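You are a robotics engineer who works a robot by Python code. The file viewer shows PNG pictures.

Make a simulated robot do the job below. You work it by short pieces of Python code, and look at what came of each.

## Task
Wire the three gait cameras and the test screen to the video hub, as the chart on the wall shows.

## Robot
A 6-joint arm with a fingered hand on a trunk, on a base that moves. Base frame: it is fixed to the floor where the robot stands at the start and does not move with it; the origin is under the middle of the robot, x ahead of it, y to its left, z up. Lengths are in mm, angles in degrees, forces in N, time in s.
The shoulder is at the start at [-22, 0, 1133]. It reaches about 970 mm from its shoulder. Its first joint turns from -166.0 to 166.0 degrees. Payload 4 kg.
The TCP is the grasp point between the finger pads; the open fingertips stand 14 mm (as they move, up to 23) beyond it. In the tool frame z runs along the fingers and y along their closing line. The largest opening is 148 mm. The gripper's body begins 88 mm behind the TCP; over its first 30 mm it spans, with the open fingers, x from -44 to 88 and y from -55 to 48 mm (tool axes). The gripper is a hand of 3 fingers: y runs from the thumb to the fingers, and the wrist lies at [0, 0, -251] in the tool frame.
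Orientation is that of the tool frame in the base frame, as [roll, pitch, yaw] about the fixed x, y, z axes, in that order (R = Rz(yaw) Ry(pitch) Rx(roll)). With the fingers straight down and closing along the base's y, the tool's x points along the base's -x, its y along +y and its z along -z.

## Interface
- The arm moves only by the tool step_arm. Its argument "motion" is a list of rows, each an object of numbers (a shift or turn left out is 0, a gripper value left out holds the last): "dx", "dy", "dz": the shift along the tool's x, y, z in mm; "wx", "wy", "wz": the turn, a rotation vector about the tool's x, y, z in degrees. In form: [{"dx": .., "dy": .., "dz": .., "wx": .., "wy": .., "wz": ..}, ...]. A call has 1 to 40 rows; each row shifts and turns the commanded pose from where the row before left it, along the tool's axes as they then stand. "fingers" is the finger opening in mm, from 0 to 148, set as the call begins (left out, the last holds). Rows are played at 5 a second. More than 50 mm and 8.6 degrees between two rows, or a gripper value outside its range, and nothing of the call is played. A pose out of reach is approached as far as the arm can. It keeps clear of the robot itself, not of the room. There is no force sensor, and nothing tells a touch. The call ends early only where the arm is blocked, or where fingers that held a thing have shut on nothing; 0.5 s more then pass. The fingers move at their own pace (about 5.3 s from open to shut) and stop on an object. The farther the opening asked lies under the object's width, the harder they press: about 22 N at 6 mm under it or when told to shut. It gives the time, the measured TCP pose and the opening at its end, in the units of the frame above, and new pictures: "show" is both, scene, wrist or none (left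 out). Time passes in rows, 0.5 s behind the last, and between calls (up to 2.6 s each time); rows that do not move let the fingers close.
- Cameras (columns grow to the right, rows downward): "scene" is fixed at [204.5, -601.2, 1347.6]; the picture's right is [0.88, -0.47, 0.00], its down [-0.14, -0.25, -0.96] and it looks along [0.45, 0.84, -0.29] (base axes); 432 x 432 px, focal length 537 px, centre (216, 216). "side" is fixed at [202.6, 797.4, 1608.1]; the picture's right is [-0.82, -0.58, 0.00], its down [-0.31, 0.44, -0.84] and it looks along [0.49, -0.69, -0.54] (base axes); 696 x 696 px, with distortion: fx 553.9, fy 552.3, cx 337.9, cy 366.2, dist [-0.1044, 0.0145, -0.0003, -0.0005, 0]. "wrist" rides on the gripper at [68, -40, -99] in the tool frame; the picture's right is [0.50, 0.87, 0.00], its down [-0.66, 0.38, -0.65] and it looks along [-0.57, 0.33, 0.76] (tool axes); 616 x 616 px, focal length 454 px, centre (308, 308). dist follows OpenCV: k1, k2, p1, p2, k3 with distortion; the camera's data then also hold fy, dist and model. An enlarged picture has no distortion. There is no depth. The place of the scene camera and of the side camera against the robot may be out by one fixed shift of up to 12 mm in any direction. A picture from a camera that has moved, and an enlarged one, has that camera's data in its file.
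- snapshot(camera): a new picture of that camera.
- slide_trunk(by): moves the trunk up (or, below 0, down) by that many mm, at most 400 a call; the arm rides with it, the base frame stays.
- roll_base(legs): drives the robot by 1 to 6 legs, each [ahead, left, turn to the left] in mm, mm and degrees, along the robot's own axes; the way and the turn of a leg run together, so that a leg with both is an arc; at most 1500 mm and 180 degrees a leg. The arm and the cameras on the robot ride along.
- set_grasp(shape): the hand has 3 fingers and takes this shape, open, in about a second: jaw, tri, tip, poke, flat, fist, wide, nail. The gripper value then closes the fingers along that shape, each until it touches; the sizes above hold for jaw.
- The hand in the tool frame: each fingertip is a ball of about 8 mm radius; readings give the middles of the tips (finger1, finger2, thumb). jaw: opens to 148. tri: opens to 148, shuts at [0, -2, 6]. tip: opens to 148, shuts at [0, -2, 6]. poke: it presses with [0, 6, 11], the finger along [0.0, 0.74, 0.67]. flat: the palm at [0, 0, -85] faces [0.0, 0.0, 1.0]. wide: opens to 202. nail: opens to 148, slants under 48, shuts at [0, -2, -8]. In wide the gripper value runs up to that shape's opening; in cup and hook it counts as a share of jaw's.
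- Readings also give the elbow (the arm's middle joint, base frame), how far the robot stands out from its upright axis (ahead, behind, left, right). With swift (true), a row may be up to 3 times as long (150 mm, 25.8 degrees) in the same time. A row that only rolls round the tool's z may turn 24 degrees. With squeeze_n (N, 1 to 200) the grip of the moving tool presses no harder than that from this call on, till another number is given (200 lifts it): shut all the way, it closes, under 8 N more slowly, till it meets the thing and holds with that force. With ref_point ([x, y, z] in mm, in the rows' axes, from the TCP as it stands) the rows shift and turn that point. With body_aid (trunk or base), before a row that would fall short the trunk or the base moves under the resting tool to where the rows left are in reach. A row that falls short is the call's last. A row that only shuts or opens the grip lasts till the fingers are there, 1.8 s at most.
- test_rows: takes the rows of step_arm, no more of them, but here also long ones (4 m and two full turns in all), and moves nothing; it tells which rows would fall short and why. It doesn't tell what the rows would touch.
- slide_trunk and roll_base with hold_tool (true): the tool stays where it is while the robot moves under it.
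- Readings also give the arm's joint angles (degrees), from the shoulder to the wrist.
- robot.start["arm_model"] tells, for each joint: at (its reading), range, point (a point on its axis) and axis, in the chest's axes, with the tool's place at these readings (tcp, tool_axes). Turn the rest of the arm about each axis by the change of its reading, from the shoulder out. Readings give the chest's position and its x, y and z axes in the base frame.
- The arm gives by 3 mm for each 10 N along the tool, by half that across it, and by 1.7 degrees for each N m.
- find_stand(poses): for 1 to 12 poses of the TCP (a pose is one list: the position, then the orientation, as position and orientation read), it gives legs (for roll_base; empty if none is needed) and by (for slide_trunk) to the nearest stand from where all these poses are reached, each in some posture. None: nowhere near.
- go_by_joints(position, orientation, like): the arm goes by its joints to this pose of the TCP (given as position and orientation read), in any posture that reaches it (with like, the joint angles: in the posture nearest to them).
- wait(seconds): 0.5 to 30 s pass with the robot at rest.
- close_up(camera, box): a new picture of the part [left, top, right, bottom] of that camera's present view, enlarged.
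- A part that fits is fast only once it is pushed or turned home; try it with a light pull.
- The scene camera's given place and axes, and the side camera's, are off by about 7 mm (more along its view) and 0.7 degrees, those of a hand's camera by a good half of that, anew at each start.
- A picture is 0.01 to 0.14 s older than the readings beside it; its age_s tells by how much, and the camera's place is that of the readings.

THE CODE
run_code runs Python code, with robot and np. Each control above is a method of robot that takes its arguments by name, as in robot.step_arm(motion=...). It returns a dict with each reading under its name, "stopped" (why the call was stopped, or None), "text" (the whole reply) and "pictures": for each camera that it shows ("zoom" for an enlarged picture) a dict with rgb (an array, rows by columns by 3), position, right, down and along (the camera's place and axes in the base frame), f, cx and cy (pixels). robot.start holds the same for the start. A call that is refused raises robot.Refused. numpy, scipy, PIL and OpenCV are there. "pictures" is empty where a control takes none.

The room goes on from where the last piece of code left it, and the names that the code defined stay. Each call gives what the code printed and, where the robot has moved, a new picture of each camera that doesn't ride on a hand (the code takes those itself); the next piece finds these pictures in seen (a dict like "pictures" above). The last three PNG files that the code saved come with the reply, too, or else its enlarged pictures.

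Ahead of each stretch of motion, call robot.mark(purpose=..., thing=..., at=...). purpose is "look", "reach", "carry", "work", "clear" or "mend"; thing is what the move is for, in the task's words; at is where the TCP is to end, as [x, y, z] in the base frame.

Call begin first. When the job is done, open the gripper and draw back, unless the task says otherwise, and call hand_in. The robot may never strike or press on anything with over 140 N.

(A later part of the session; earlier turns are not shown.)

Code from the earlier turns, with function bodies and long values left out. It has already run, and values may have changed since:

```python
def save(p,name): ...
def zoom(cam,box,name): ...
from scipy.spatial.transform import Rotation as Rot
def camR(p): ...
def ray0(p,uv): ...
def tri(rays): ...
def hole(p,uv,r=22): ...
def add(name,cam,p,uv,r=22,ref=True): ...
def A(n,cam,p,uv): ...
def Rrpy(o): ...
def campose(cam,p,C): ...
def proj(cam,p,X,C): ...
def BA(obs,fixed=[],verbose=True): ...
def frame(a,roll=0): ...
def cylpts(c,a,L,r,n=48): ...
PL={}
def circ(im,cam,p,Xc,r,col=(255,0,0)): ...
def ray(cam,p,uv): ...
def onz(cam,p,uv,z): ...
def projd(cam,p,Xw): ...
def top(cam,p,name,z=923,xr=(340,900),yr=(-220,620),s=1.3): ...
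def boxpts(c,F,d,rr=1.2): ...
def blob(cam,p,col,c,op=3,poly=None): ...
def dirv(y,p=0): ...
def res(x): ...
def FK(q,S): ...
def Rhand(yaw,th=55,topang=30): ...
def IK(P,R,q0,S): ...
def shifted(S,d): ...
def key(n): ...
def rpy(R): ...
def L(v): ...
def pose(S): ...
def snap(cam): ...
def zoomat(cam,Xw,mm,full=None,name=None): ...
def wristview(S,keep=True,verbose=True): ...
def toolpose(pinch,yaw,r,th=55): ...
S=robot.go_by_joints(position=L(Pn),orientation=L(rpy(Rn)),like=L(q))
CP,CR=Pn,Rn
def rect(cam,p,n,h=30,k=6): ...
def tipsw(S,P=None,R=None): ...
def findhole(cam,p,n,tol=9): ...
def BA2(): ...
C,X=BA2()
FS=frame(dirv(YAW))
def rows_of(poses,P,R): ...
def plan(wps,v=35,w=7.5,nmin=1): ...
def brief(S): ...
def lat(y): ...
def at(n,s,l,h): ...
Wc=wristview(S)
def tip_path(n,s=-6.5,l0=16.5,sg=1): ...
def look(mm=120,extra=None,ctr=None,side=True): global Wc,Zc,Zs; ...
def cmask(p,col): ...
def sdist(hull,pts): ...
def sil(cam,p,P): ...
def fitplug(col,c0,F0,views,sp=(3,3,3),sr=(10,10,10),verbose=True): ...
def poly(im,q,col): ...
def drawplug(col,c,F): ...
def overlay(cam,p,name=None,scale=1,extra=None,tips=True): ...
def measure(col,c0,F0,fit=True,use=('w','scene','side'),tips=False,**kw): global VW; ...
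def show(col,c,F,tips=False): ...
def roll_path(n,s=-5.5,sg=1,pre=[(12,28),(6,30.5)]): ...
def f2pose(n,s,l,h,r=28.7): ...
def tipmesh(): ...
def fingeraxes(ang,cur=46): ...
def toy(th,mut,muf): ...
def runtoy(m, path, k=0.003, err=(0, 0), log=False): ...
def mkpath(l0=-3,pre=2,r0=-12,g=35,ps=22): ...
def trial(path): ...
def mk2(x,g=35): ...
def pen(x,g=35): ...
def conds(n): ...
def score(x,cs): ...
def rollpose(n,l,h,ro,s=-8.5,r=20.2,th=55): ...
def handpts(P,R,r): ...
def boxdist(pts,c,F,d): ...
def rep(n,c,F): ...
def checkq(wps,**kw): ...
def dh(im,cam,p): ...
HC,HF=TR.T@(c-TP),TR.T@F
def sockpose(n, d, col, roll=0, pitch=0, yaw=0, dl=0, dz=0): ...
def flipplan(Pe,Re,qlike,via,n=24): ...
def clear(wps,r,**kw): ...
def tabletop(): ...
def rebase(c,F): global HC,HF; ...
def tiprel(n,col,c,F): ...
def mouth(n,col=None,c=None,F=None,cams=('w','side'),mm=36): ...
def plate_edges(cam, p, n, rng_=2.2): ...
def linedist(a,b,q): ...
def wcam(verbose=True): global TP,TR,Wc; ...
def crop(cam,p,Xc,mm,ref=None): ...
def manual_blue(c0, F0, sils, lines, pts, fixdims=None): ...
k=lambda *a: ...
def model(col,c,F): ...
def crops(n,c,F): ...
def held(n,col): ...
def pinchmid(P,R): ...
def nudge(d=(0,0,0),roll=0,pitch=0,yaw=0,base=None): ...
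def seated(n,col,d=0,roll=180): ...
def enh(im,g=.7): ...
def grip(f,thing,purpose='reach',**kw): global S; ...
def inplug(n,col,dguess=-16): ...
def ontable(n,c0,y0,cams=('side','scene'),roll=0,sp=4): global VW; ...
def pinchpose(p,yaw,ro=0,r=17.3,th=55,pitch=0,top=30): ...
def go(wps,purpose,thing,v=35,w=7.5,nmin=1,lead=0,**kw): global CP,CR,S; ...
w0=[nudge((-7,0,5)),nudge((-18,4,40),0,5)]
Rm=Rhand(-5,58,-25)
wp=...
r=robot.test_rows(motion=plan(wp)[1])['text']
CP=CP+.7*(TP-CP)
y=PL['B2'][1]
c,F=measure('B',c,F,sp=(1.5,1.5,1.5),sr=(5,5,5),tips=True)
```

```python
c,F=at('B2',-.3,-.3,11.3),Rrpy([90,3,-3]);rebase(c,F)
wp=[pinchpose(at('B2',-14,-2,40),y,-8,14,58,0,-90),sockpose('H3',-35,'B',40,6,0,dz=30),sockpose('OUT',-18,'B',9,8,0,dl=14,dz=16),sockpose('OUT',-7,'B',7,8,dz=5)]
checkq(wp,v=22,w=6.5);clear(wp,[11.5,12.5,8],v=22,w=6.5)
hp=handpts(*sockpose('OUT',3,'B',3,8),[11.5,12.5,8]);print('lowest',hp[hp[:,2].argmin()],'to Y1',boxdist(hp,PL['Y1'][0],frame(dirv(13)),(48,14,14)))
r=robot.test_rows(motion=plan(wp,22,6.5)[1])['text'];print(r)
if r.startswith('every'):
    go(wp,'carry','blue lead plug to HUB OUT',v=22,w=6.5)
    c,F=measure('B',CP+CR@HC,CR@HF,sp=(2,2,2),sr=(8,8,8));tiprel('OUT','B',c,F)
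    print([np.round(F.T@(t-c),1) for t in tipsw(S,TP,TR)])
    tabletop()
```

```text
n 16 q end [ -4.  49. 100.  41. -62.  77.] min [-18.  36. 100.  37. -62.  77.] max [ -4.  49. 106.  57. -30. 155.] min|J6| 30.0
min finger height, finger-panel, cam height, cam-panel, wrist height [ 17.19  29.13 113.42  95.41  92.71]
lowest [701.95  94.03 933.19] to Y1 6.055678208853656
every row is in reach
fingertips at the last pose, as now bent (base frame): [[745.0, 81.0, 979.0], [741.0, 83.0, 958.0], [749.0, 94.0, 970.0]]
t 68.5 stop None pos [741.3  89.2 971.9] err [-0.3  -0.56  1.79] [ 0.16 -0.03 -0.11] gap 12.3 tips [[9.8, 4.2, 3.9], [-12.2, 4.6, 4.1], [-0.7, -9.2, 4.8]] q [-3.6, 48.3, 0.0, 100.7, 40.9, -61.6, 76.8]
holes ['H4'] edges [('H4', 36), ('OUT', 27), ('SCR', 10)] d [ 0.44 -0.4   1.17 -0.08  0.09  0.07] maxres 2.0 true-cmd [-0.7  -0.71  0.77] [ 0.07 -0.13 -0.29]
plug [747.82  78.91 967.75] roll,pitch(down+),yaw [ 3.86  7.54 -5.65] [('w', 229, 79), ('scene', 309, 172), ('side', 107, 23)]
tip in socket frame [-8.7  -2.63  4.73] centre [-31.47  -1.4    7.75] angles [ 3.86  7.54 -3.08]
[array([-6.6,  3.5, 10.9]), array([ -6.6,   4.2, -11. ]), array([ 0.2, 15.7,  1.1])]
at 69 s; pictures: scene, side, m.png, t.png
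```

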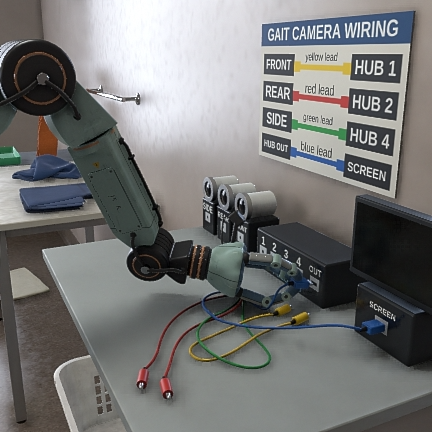

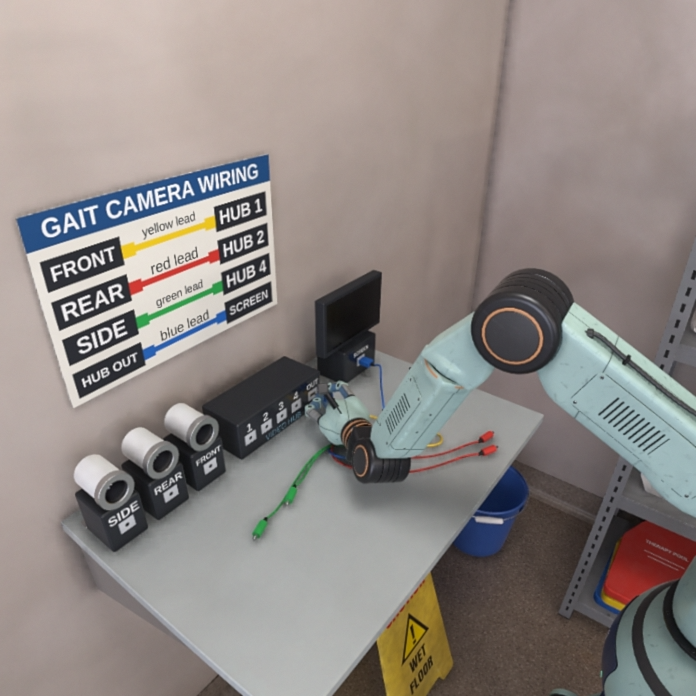

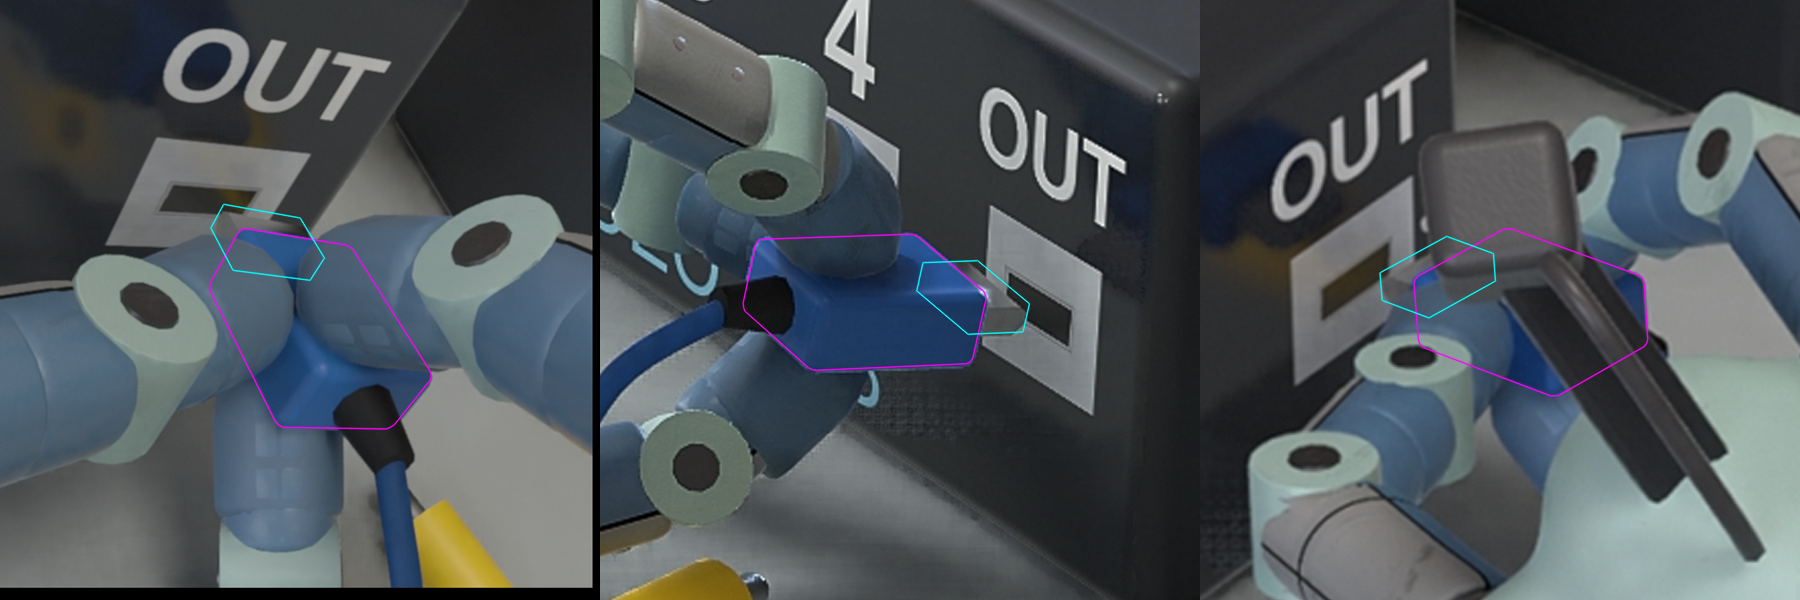

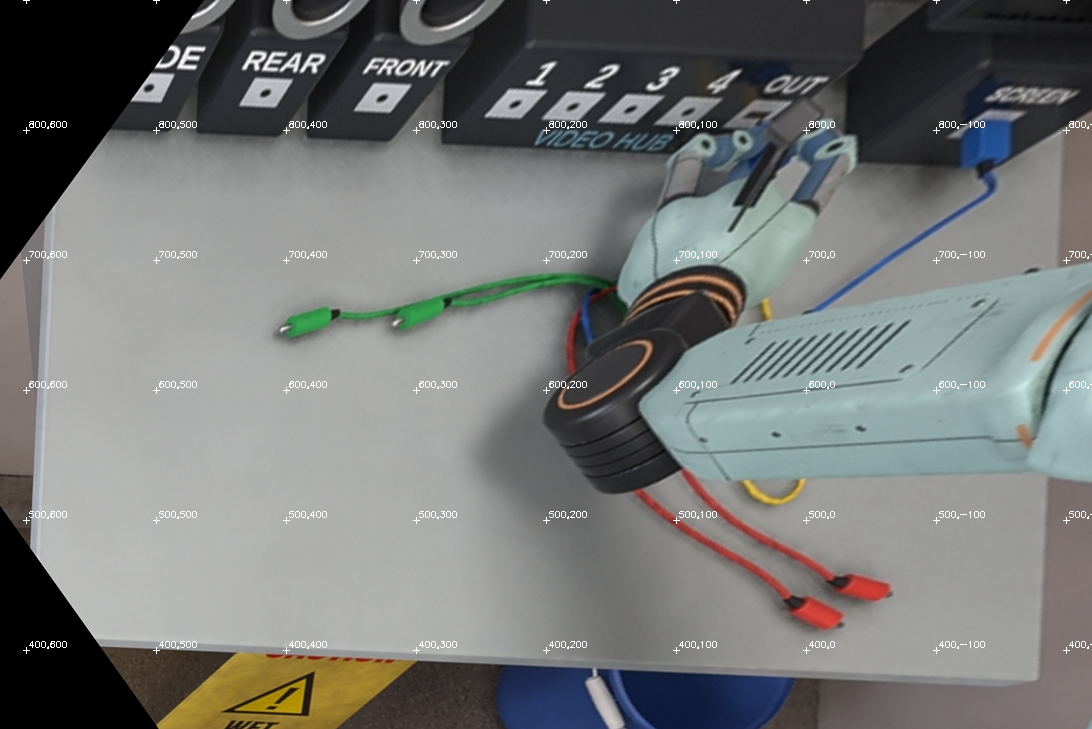

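```python
c,F=fitplug('B',c,F,VW[:2],sp=(2,2,2),sr=(8,8,8));tiprel('OUT','B',c,F)
rebase(c,F)
hp=handpts(*sockpose('OUT',3,'B',2,7),[11.5,12.5,8]);print('lowest',hp[hp[:,2].argmin()],'to Y1',boxdist(hp,PL['Y1'][0],frame(dirv(13)),(28,14,14)))
overlay('scene',zoomat('scene',np.array([690,110,935.]),170),'z1.png',2.5,lambda im,cam,p:circ(im,cam,p,hp[hp[:,2].argmin()],10),False)
show('B',c,F);mouth('OUT','B',c,F,cams=('w','scene','side'))
```

```text
plug [747.8   78.88 967.77] roll,pitch(down+),yaw [ 3.81  7.52 -5.73] [('w', 229, 79), ('scene', 309, 172)]
tip in socket frame [-8.72 -2.69  4.75] centre [-31.49  -1.43   7.76] angles [ 3.81  7.52 -3.16]
lowest [703.16  93.75 933.24] to Y1 6.395023885641432
at 69 s; pictures: z1.png, m.png, t.png
```

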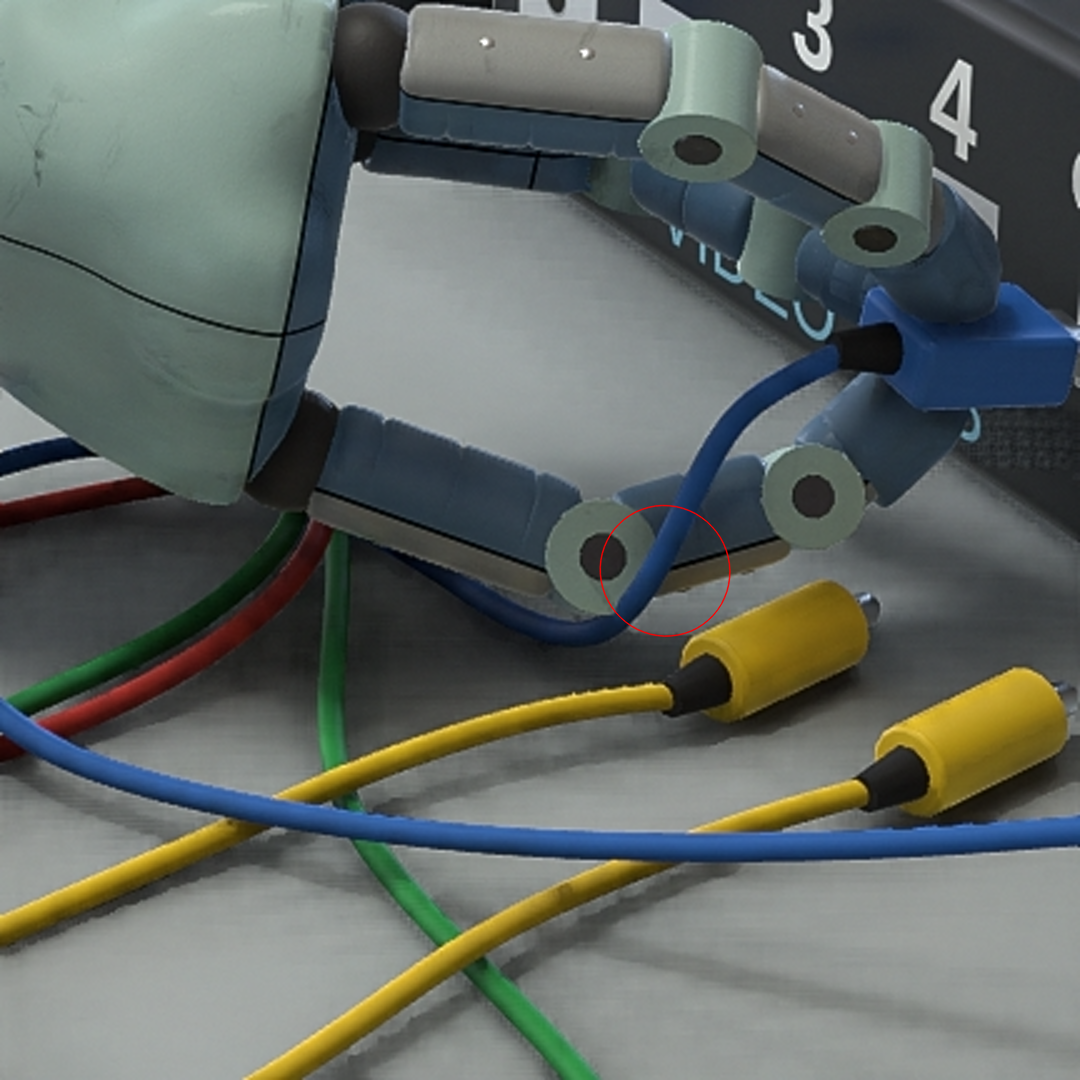

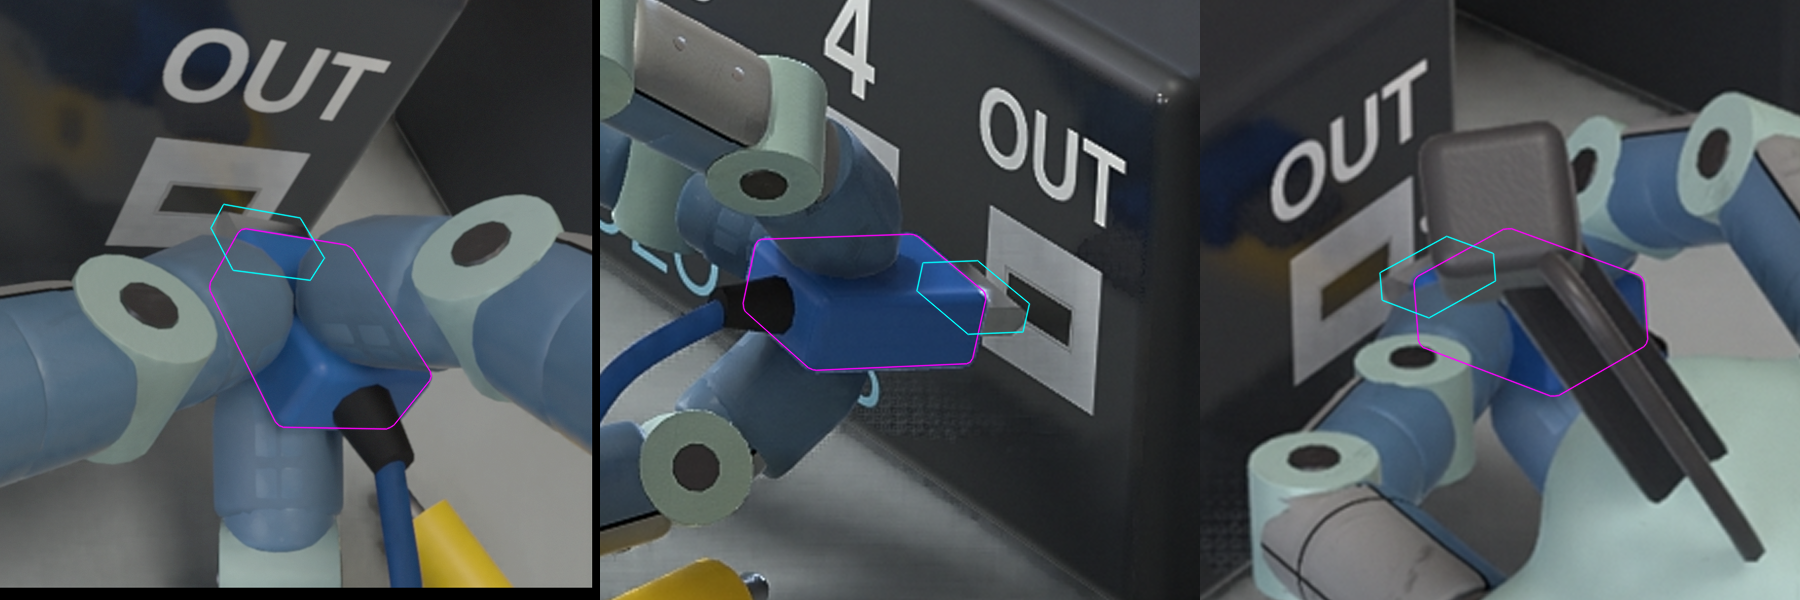

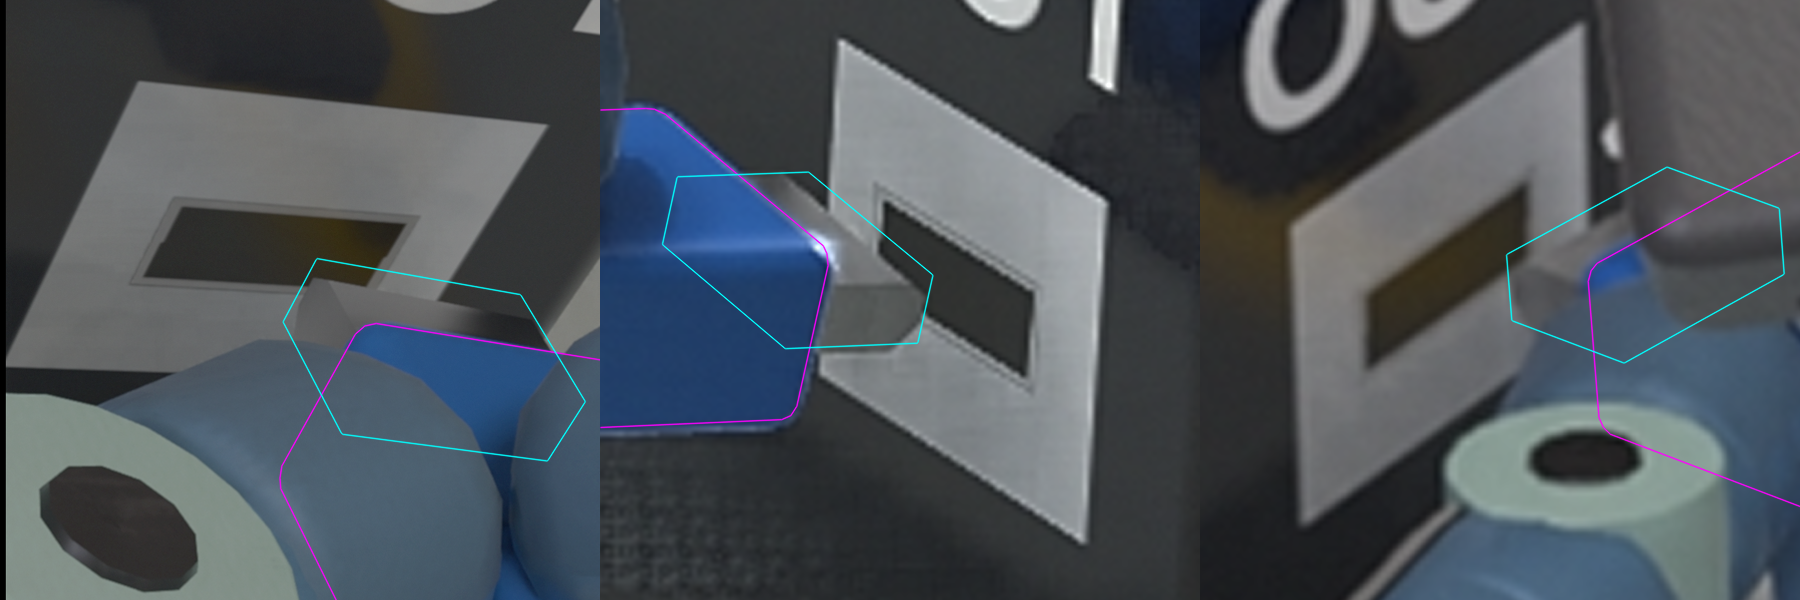

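```python
wp=[sockpose('OUT',-2.5,'B',2,8.5,dz=.6,dl=.2),sockpose('OUT',2.2,'B',2,8.5,dz=0,dl=.2)]
go(wp,'work','blue lead plug into HUB OUT',v=2.5)
def inhand(n,col,use=('w','scene'),**kw):
    c,F=measure(col,CP+CR@HC,CR@HF,use=use,**(kw or dict(sp=(2,1.5,1.5),sr=(6,6,6))));tiprel(n,col,c,F)
    print([np.round(F.T@(t-c),1) for t in tipsw(S,TP,TR)]);mouth(n,col,c,F,cams=('w','scene','side'));return c,F
c,F=inhand('OUT','B')
```

```text
t 70.2 stop None pos [751.9  89.6 966.3] err [-0.11 -0.98  0.75] [-0.05 -0.17 -0.03] gap 12.3 tips [[9.8, 4.2, 3.9], [-12.2, 4.6, 4.1], [0.0, -9.5, 3.0]] q [-2.4, 49.2, 0.0, 99.7, 36.1, -60.3, 76.3]
holes ['H4'] edges [('H4', 36), ('OUT', 12), ('SCR', 7)] d [ 0.57  0.57  0.48 -0.04  0.02  0.08] maxres 1.0 true-cmd [-0.08 -0.57  0.46] [-0.07 -0.13 -0.11]
plug [758.81  80.36 963.34] roll,pitch(down+),yaw [ 2.6   8.48 -3.51] [('w', 228, 80), ('scene', 316, 178)]
tip in socket frame [ 2.2   0.17 -0.06] centre [-20.55   0.54   3.34] angles [ 2.6   8.48 -0.94]
[array([-6. ,  3.5, 10.7]), array([ -6. ,   3.8, -11.3]), array([-1. , 16.6,  1.4])]
at 70 s; pictures: scene, side, m.png, t.png
```

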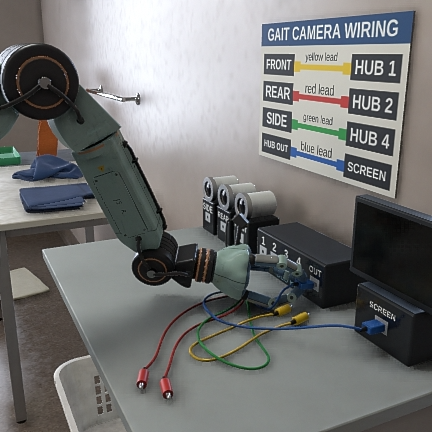

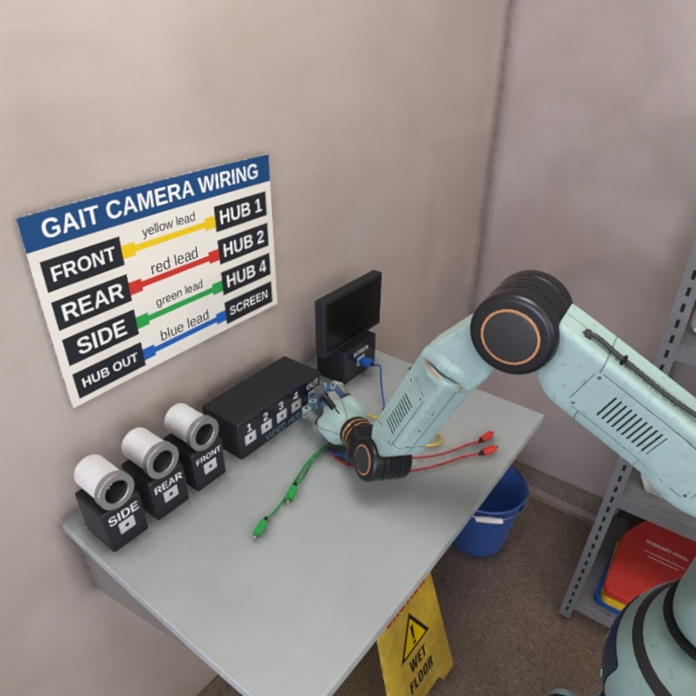

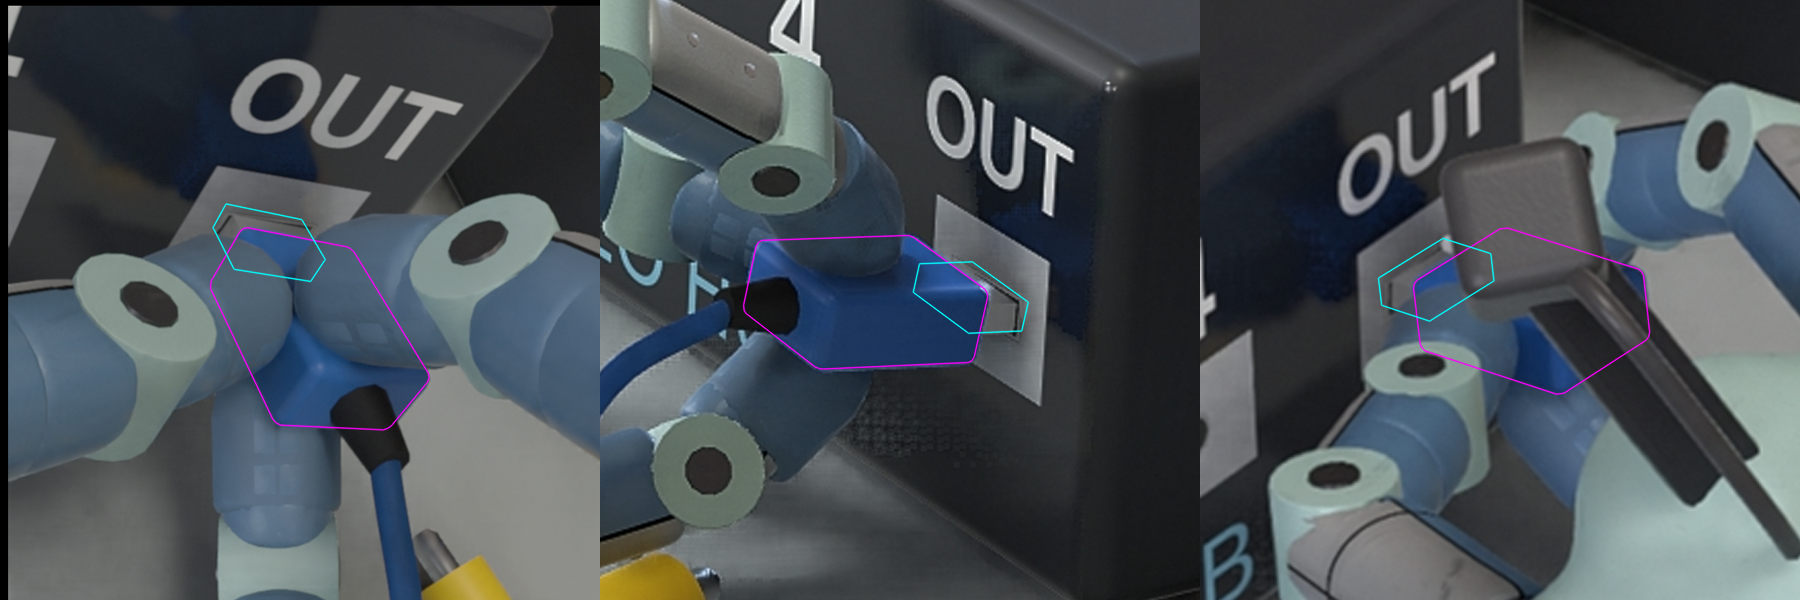

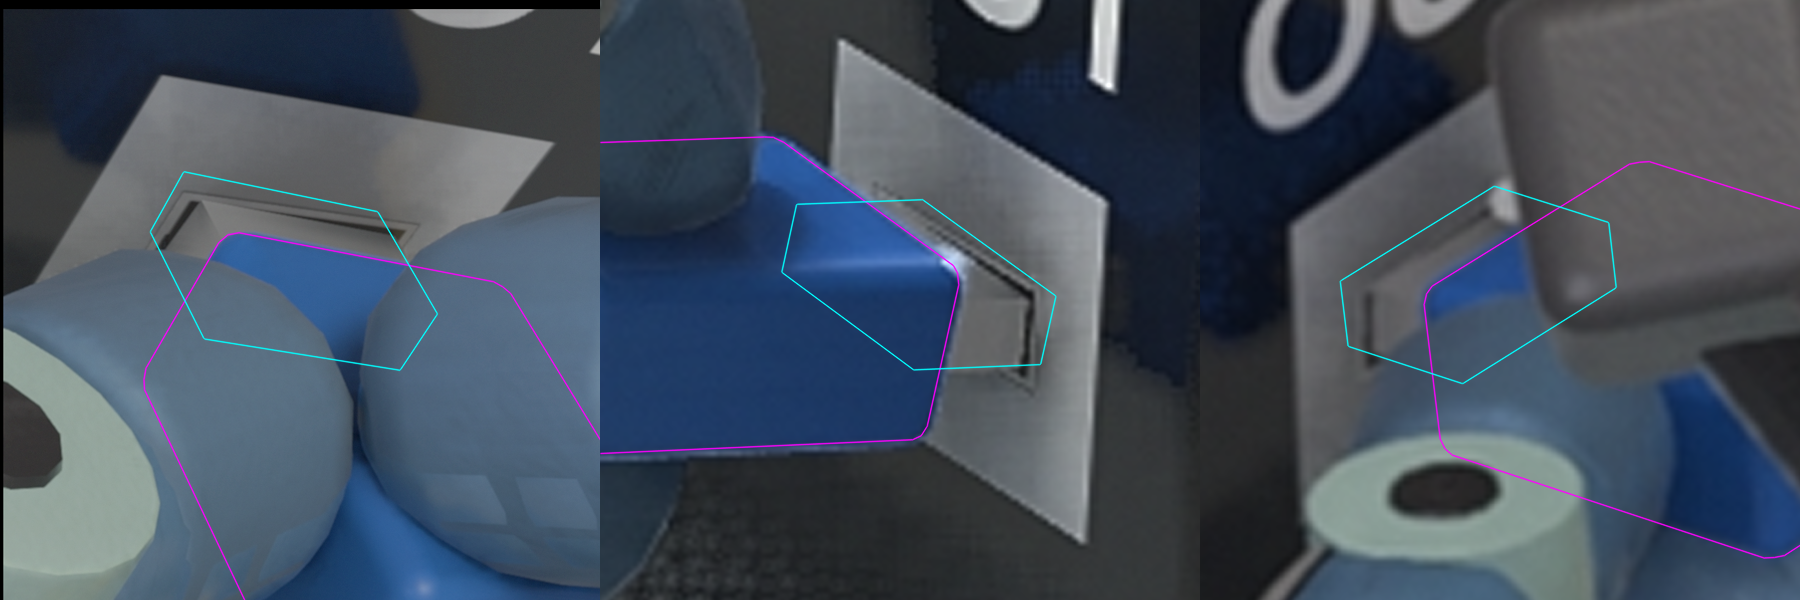

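```python
PAIR=[0,1]
def pinchmid(P,R): t=np.array(S['fingertips']);return P+R@t[PAIR].mean(0)
wp=[nudge((1.5,-.3,-1),-1.5,1),nudge((3,-1,-5),-2.5,5.5)];hp=handpts(*wp[-1],[11,12.5,9]);print('lowest',hp[hp[:,2].argmin()])
go(wp,'work','blue lead plug into HUB OUT',v=2,w=2.5)
def inplug(n,col,dguess=-16,roll=0,use=('w','scene'),pitch=0):
    c,F=measure(col,X[n]+dguess*FS[:,0],FS@Rrpy([roll,pitch,0]),use=use,sp=(4,1.5,1.5),sr=(6,6,6));tiprel(n,col,c,F)
    print([np.round(F.T@(t-c),1) for t in tipsw(S,TP,TR)])
    mouth(n,cams=('w','scene','side'));return c,F
c,F=inplug('OUT','B',-20)
```

```text
lowest [702.1   91.75 935.16]
t 71.4 stop None pos [753.7  88.7 965. ] err [-1.43 -0.82  4.56] [-0.27 -0.55  0.19] gap 12.9 tips [[9.8, 4.2, 3.9], [-13.0, 4.6, 4.5], [-0.3, -7.6, 3.1]] q [-2.4, 48.2, 0.0, 98.7, 38.7, -55.7, 69.2]
holes ['H4'] edges [('H4', 36), ('OUT', 10), ('SCR', 7)] d [0.33 0.09 0.15 0.04 0.02 0.03] maxres 1.6 true-cmd [-1.36 -0.38  3.62] [-0.24 -0.52  0.07]
plug [760.1   79.24 961.67] roll,pitch(down+),yaw [ 0.51  4.62 -1.36] [('w', 218, 77), ('scene', 312, 187)]
tip in socket frame [ 3.71 -0.03 -0.19] centre [-19.21  -0.52   1.67] angles [0.51 4.62 1.21]
[array([-3.7,  3.9, 11. ]), array([ -6.9,   4. , -11.6]), array([-0.6, 15.1,  0.7])]
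at 71 s; pictures: scene, side, m.png, t.png
```

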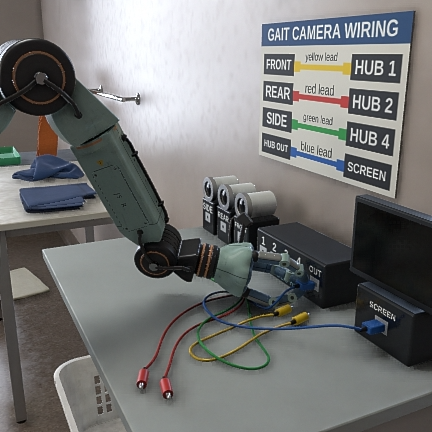

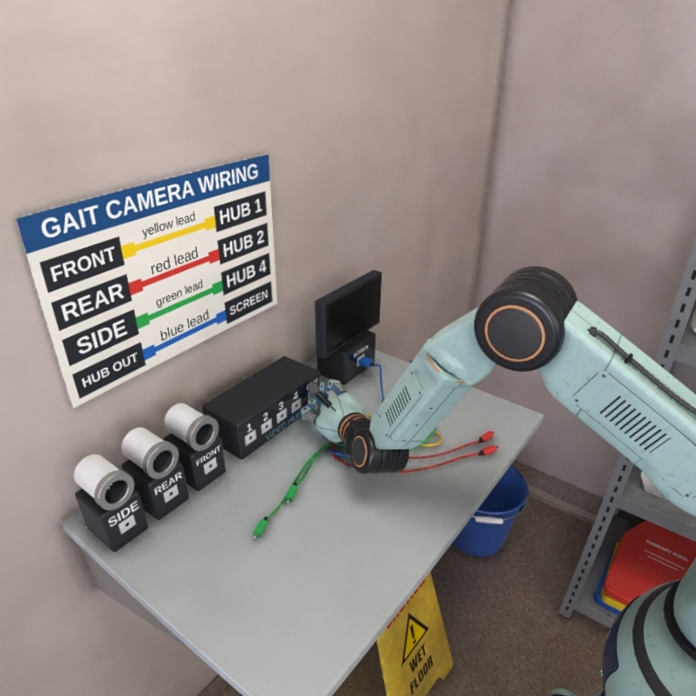

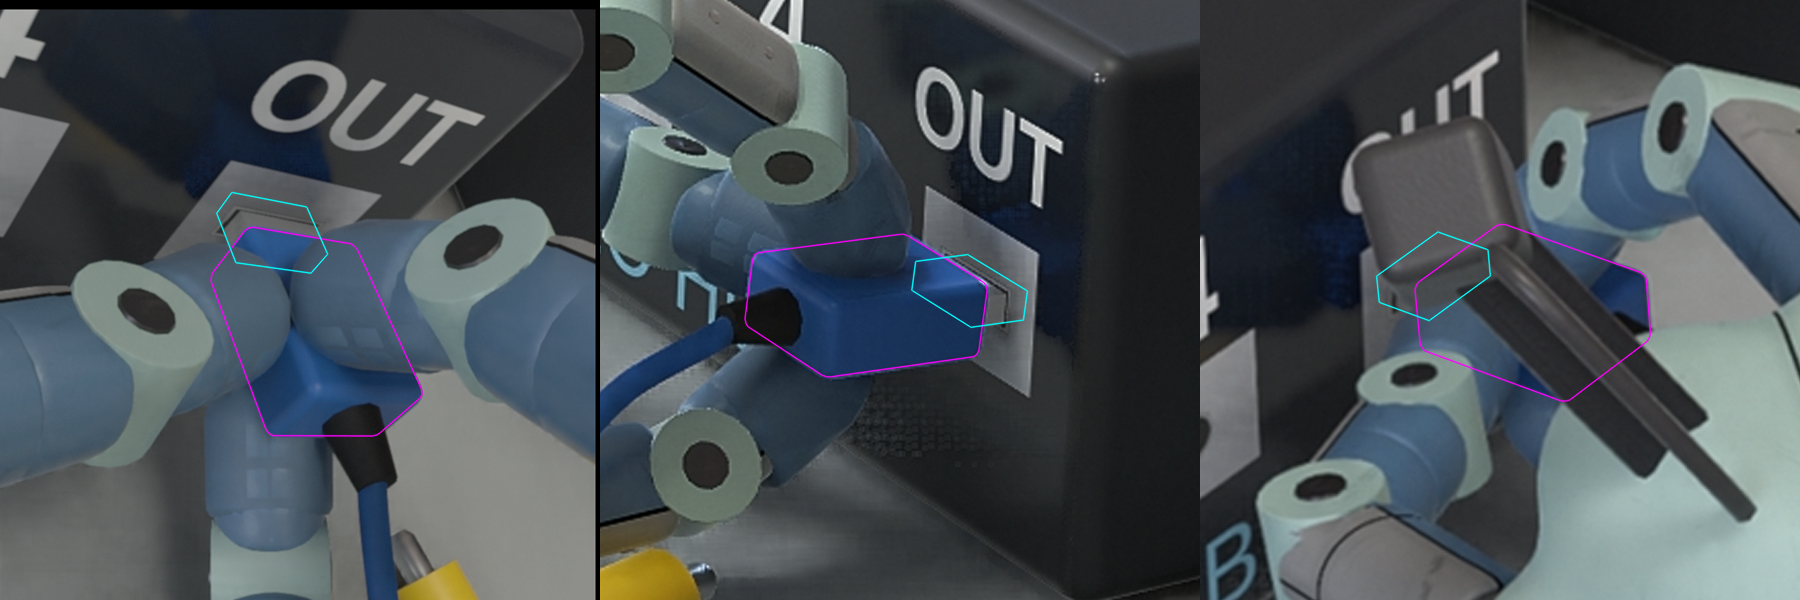

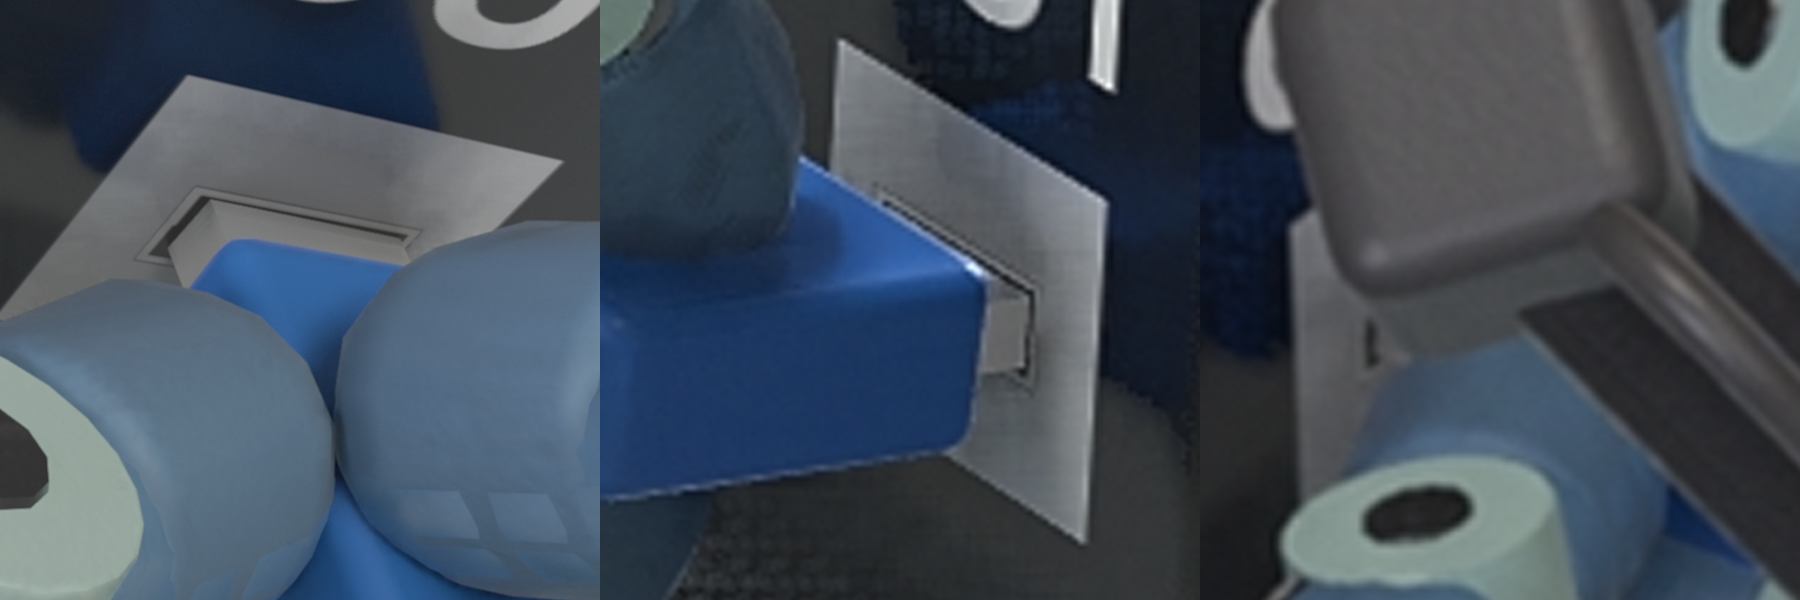

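```python
wp=[nudge((1,0,0),.5,-3),nudge((6,-.3,0),.5,-4)];hp=handpts(*wp[-1],[11,12.5,9]);print('lowest',hp[hp[:,2].argmin()])
go(wp,'work','blue lead plug into HUB OUT',v=2,w=2.5,fingers=4,squeeze_n=22)
c,F=inplug('OUT','B',-17)
```

```text
lowest [709.82  91.31 931.47]
t 72.5 stop None pos [755.   89.2 964.5] err [-5.96  0.26  4.11] [-0.24 -0.23 -0.17] gap 13.3 tips [[9.8, 4.2, 3.9], [-12.3, 4.6, 3.8], [-0.2, -6.6, 1.9]] q [-2.4, 50.0, 0.0, 98.0, 37.1, -59.3, 72.7]
holes ['H4'] edges [('H4', 36), ('OUT', 7), ('SCR', 7)] d [0.53 0.87 0.88 0.05 0.06 0.02] maxres 2.2 true-cmd [-5.18  0.51  2.8 ] [-0.25 -0.12 -0.25]
plug [761.16  78.82 960.98] roll,pitch(down+),yaw [ 1.08  2.81 -0.13] [('w', 205, 76), ('scene', 314, 185)]
tip in socket frame [ 4.82  0.08 -0.16] centre [-18.14  -0.9    0.97] angles [1.08 2.81 2.44]
[array([-3. ,  4.8, 11.1]), array([ -5.9,   5.2, -10.8]), array([-0.7, 15.5,  1.1])]
at 73 s; pictures: scene, side, m.png, t.png
```

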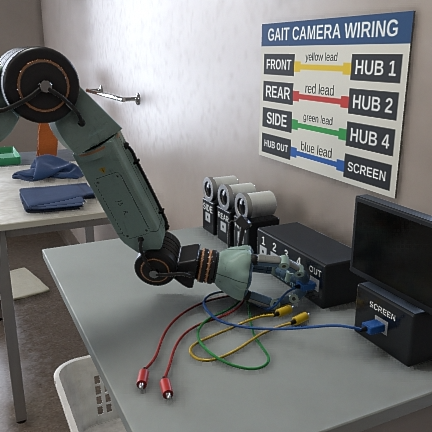

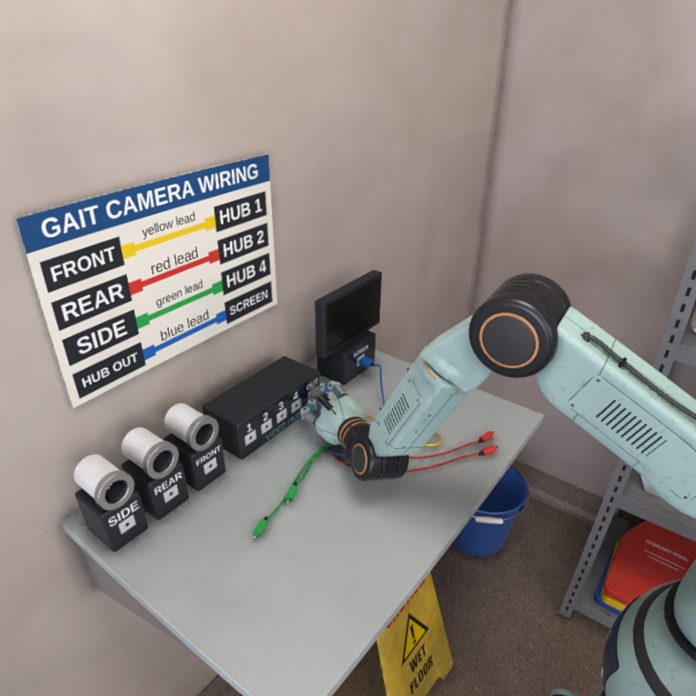

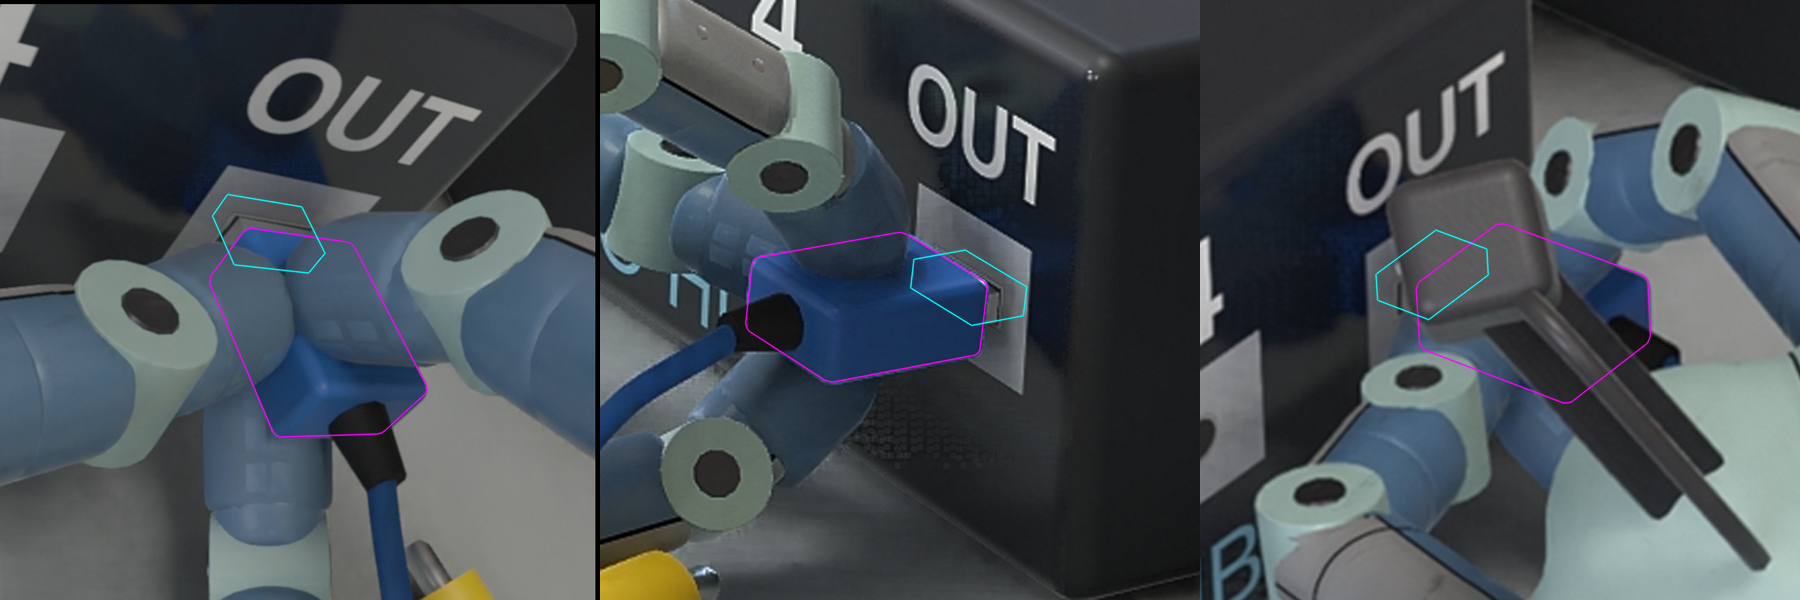

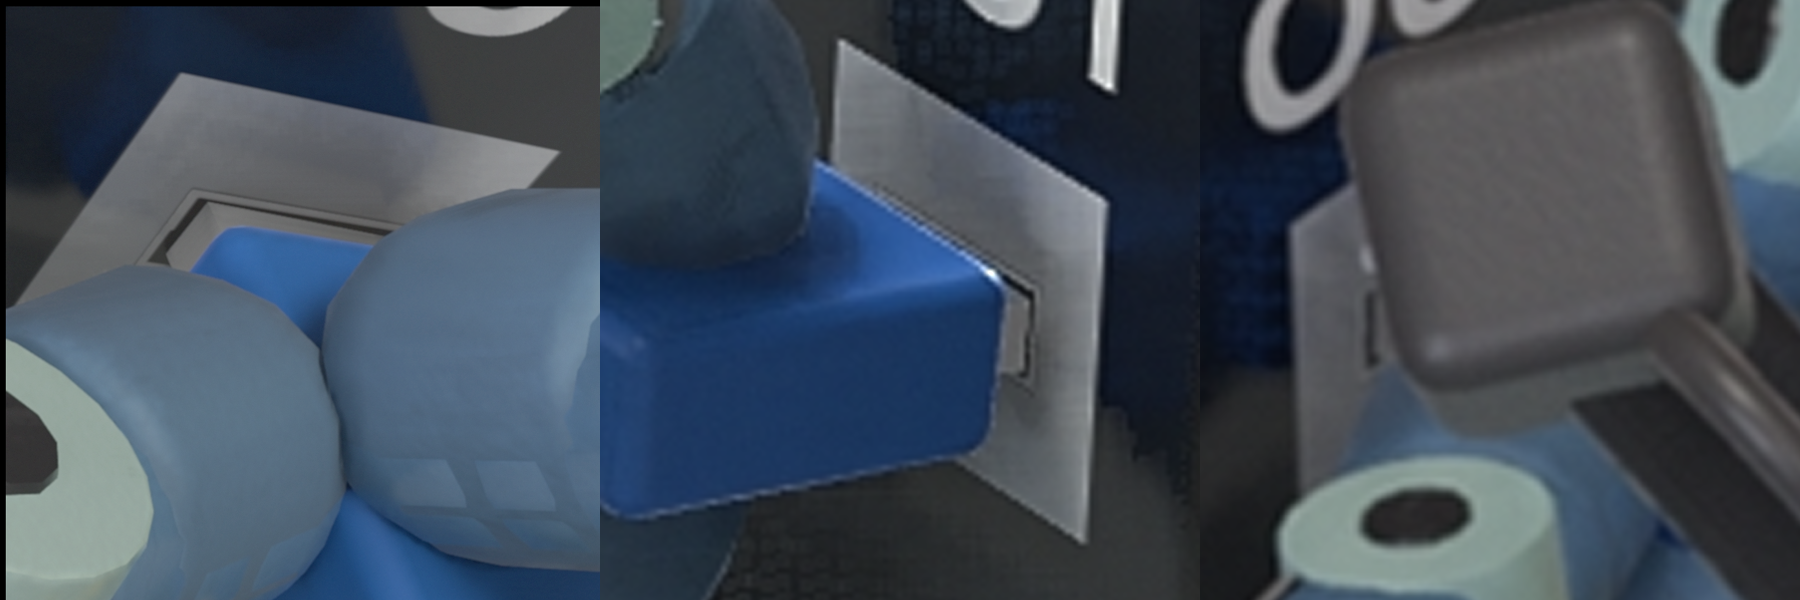

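```python
go([nudge((5.5,.6,.3))],'work','blue lead plug into HUB OUT',v=2.5)
c,F=inplug('OUT','B',-15)
```

```text
t 73.6 stop None pos [760.3  90.5 962.7] err [-6.18  1.21  2.01] [-0.25 -0.12 -0.17] gap 13.6 tips [[10.6, 3.4, 4.5], [-12.1, 5.0, 3.6], [0.3, -4.1, 0.5]] q [-2.5, 50.4, 0.0, 96.9, 37.5, -58.8, 72.1]
holes ['H4'] edges [('H4', 36), ('OUT', 3), ('SCR', 7)] d [-0.21  0.1   0.62  0.01  0.01  0.16] maxres 1.0 true-cmd [-5.65  1.33  2.07] [-0.21 -0.06 -0.16]
plug [763.16  78.65 960.95] roll,pitch(down+),yaw [0.44 3.25 0.01] [('w', 184, 61), ('scene', 307, 190)]
tip in socket frame [ 6.82  0.06 -0.36] centre [-16.12  -0.98   0.94] angles [0.44 3.25 2.58]
[array([ 1. ,  6.3, 11.6]), array([ -3.1,   6.4, -10.8]), array([ 0. , 15.3,  1.8])]
at 74 s; pictures: scene, side, m.png, t.png
```

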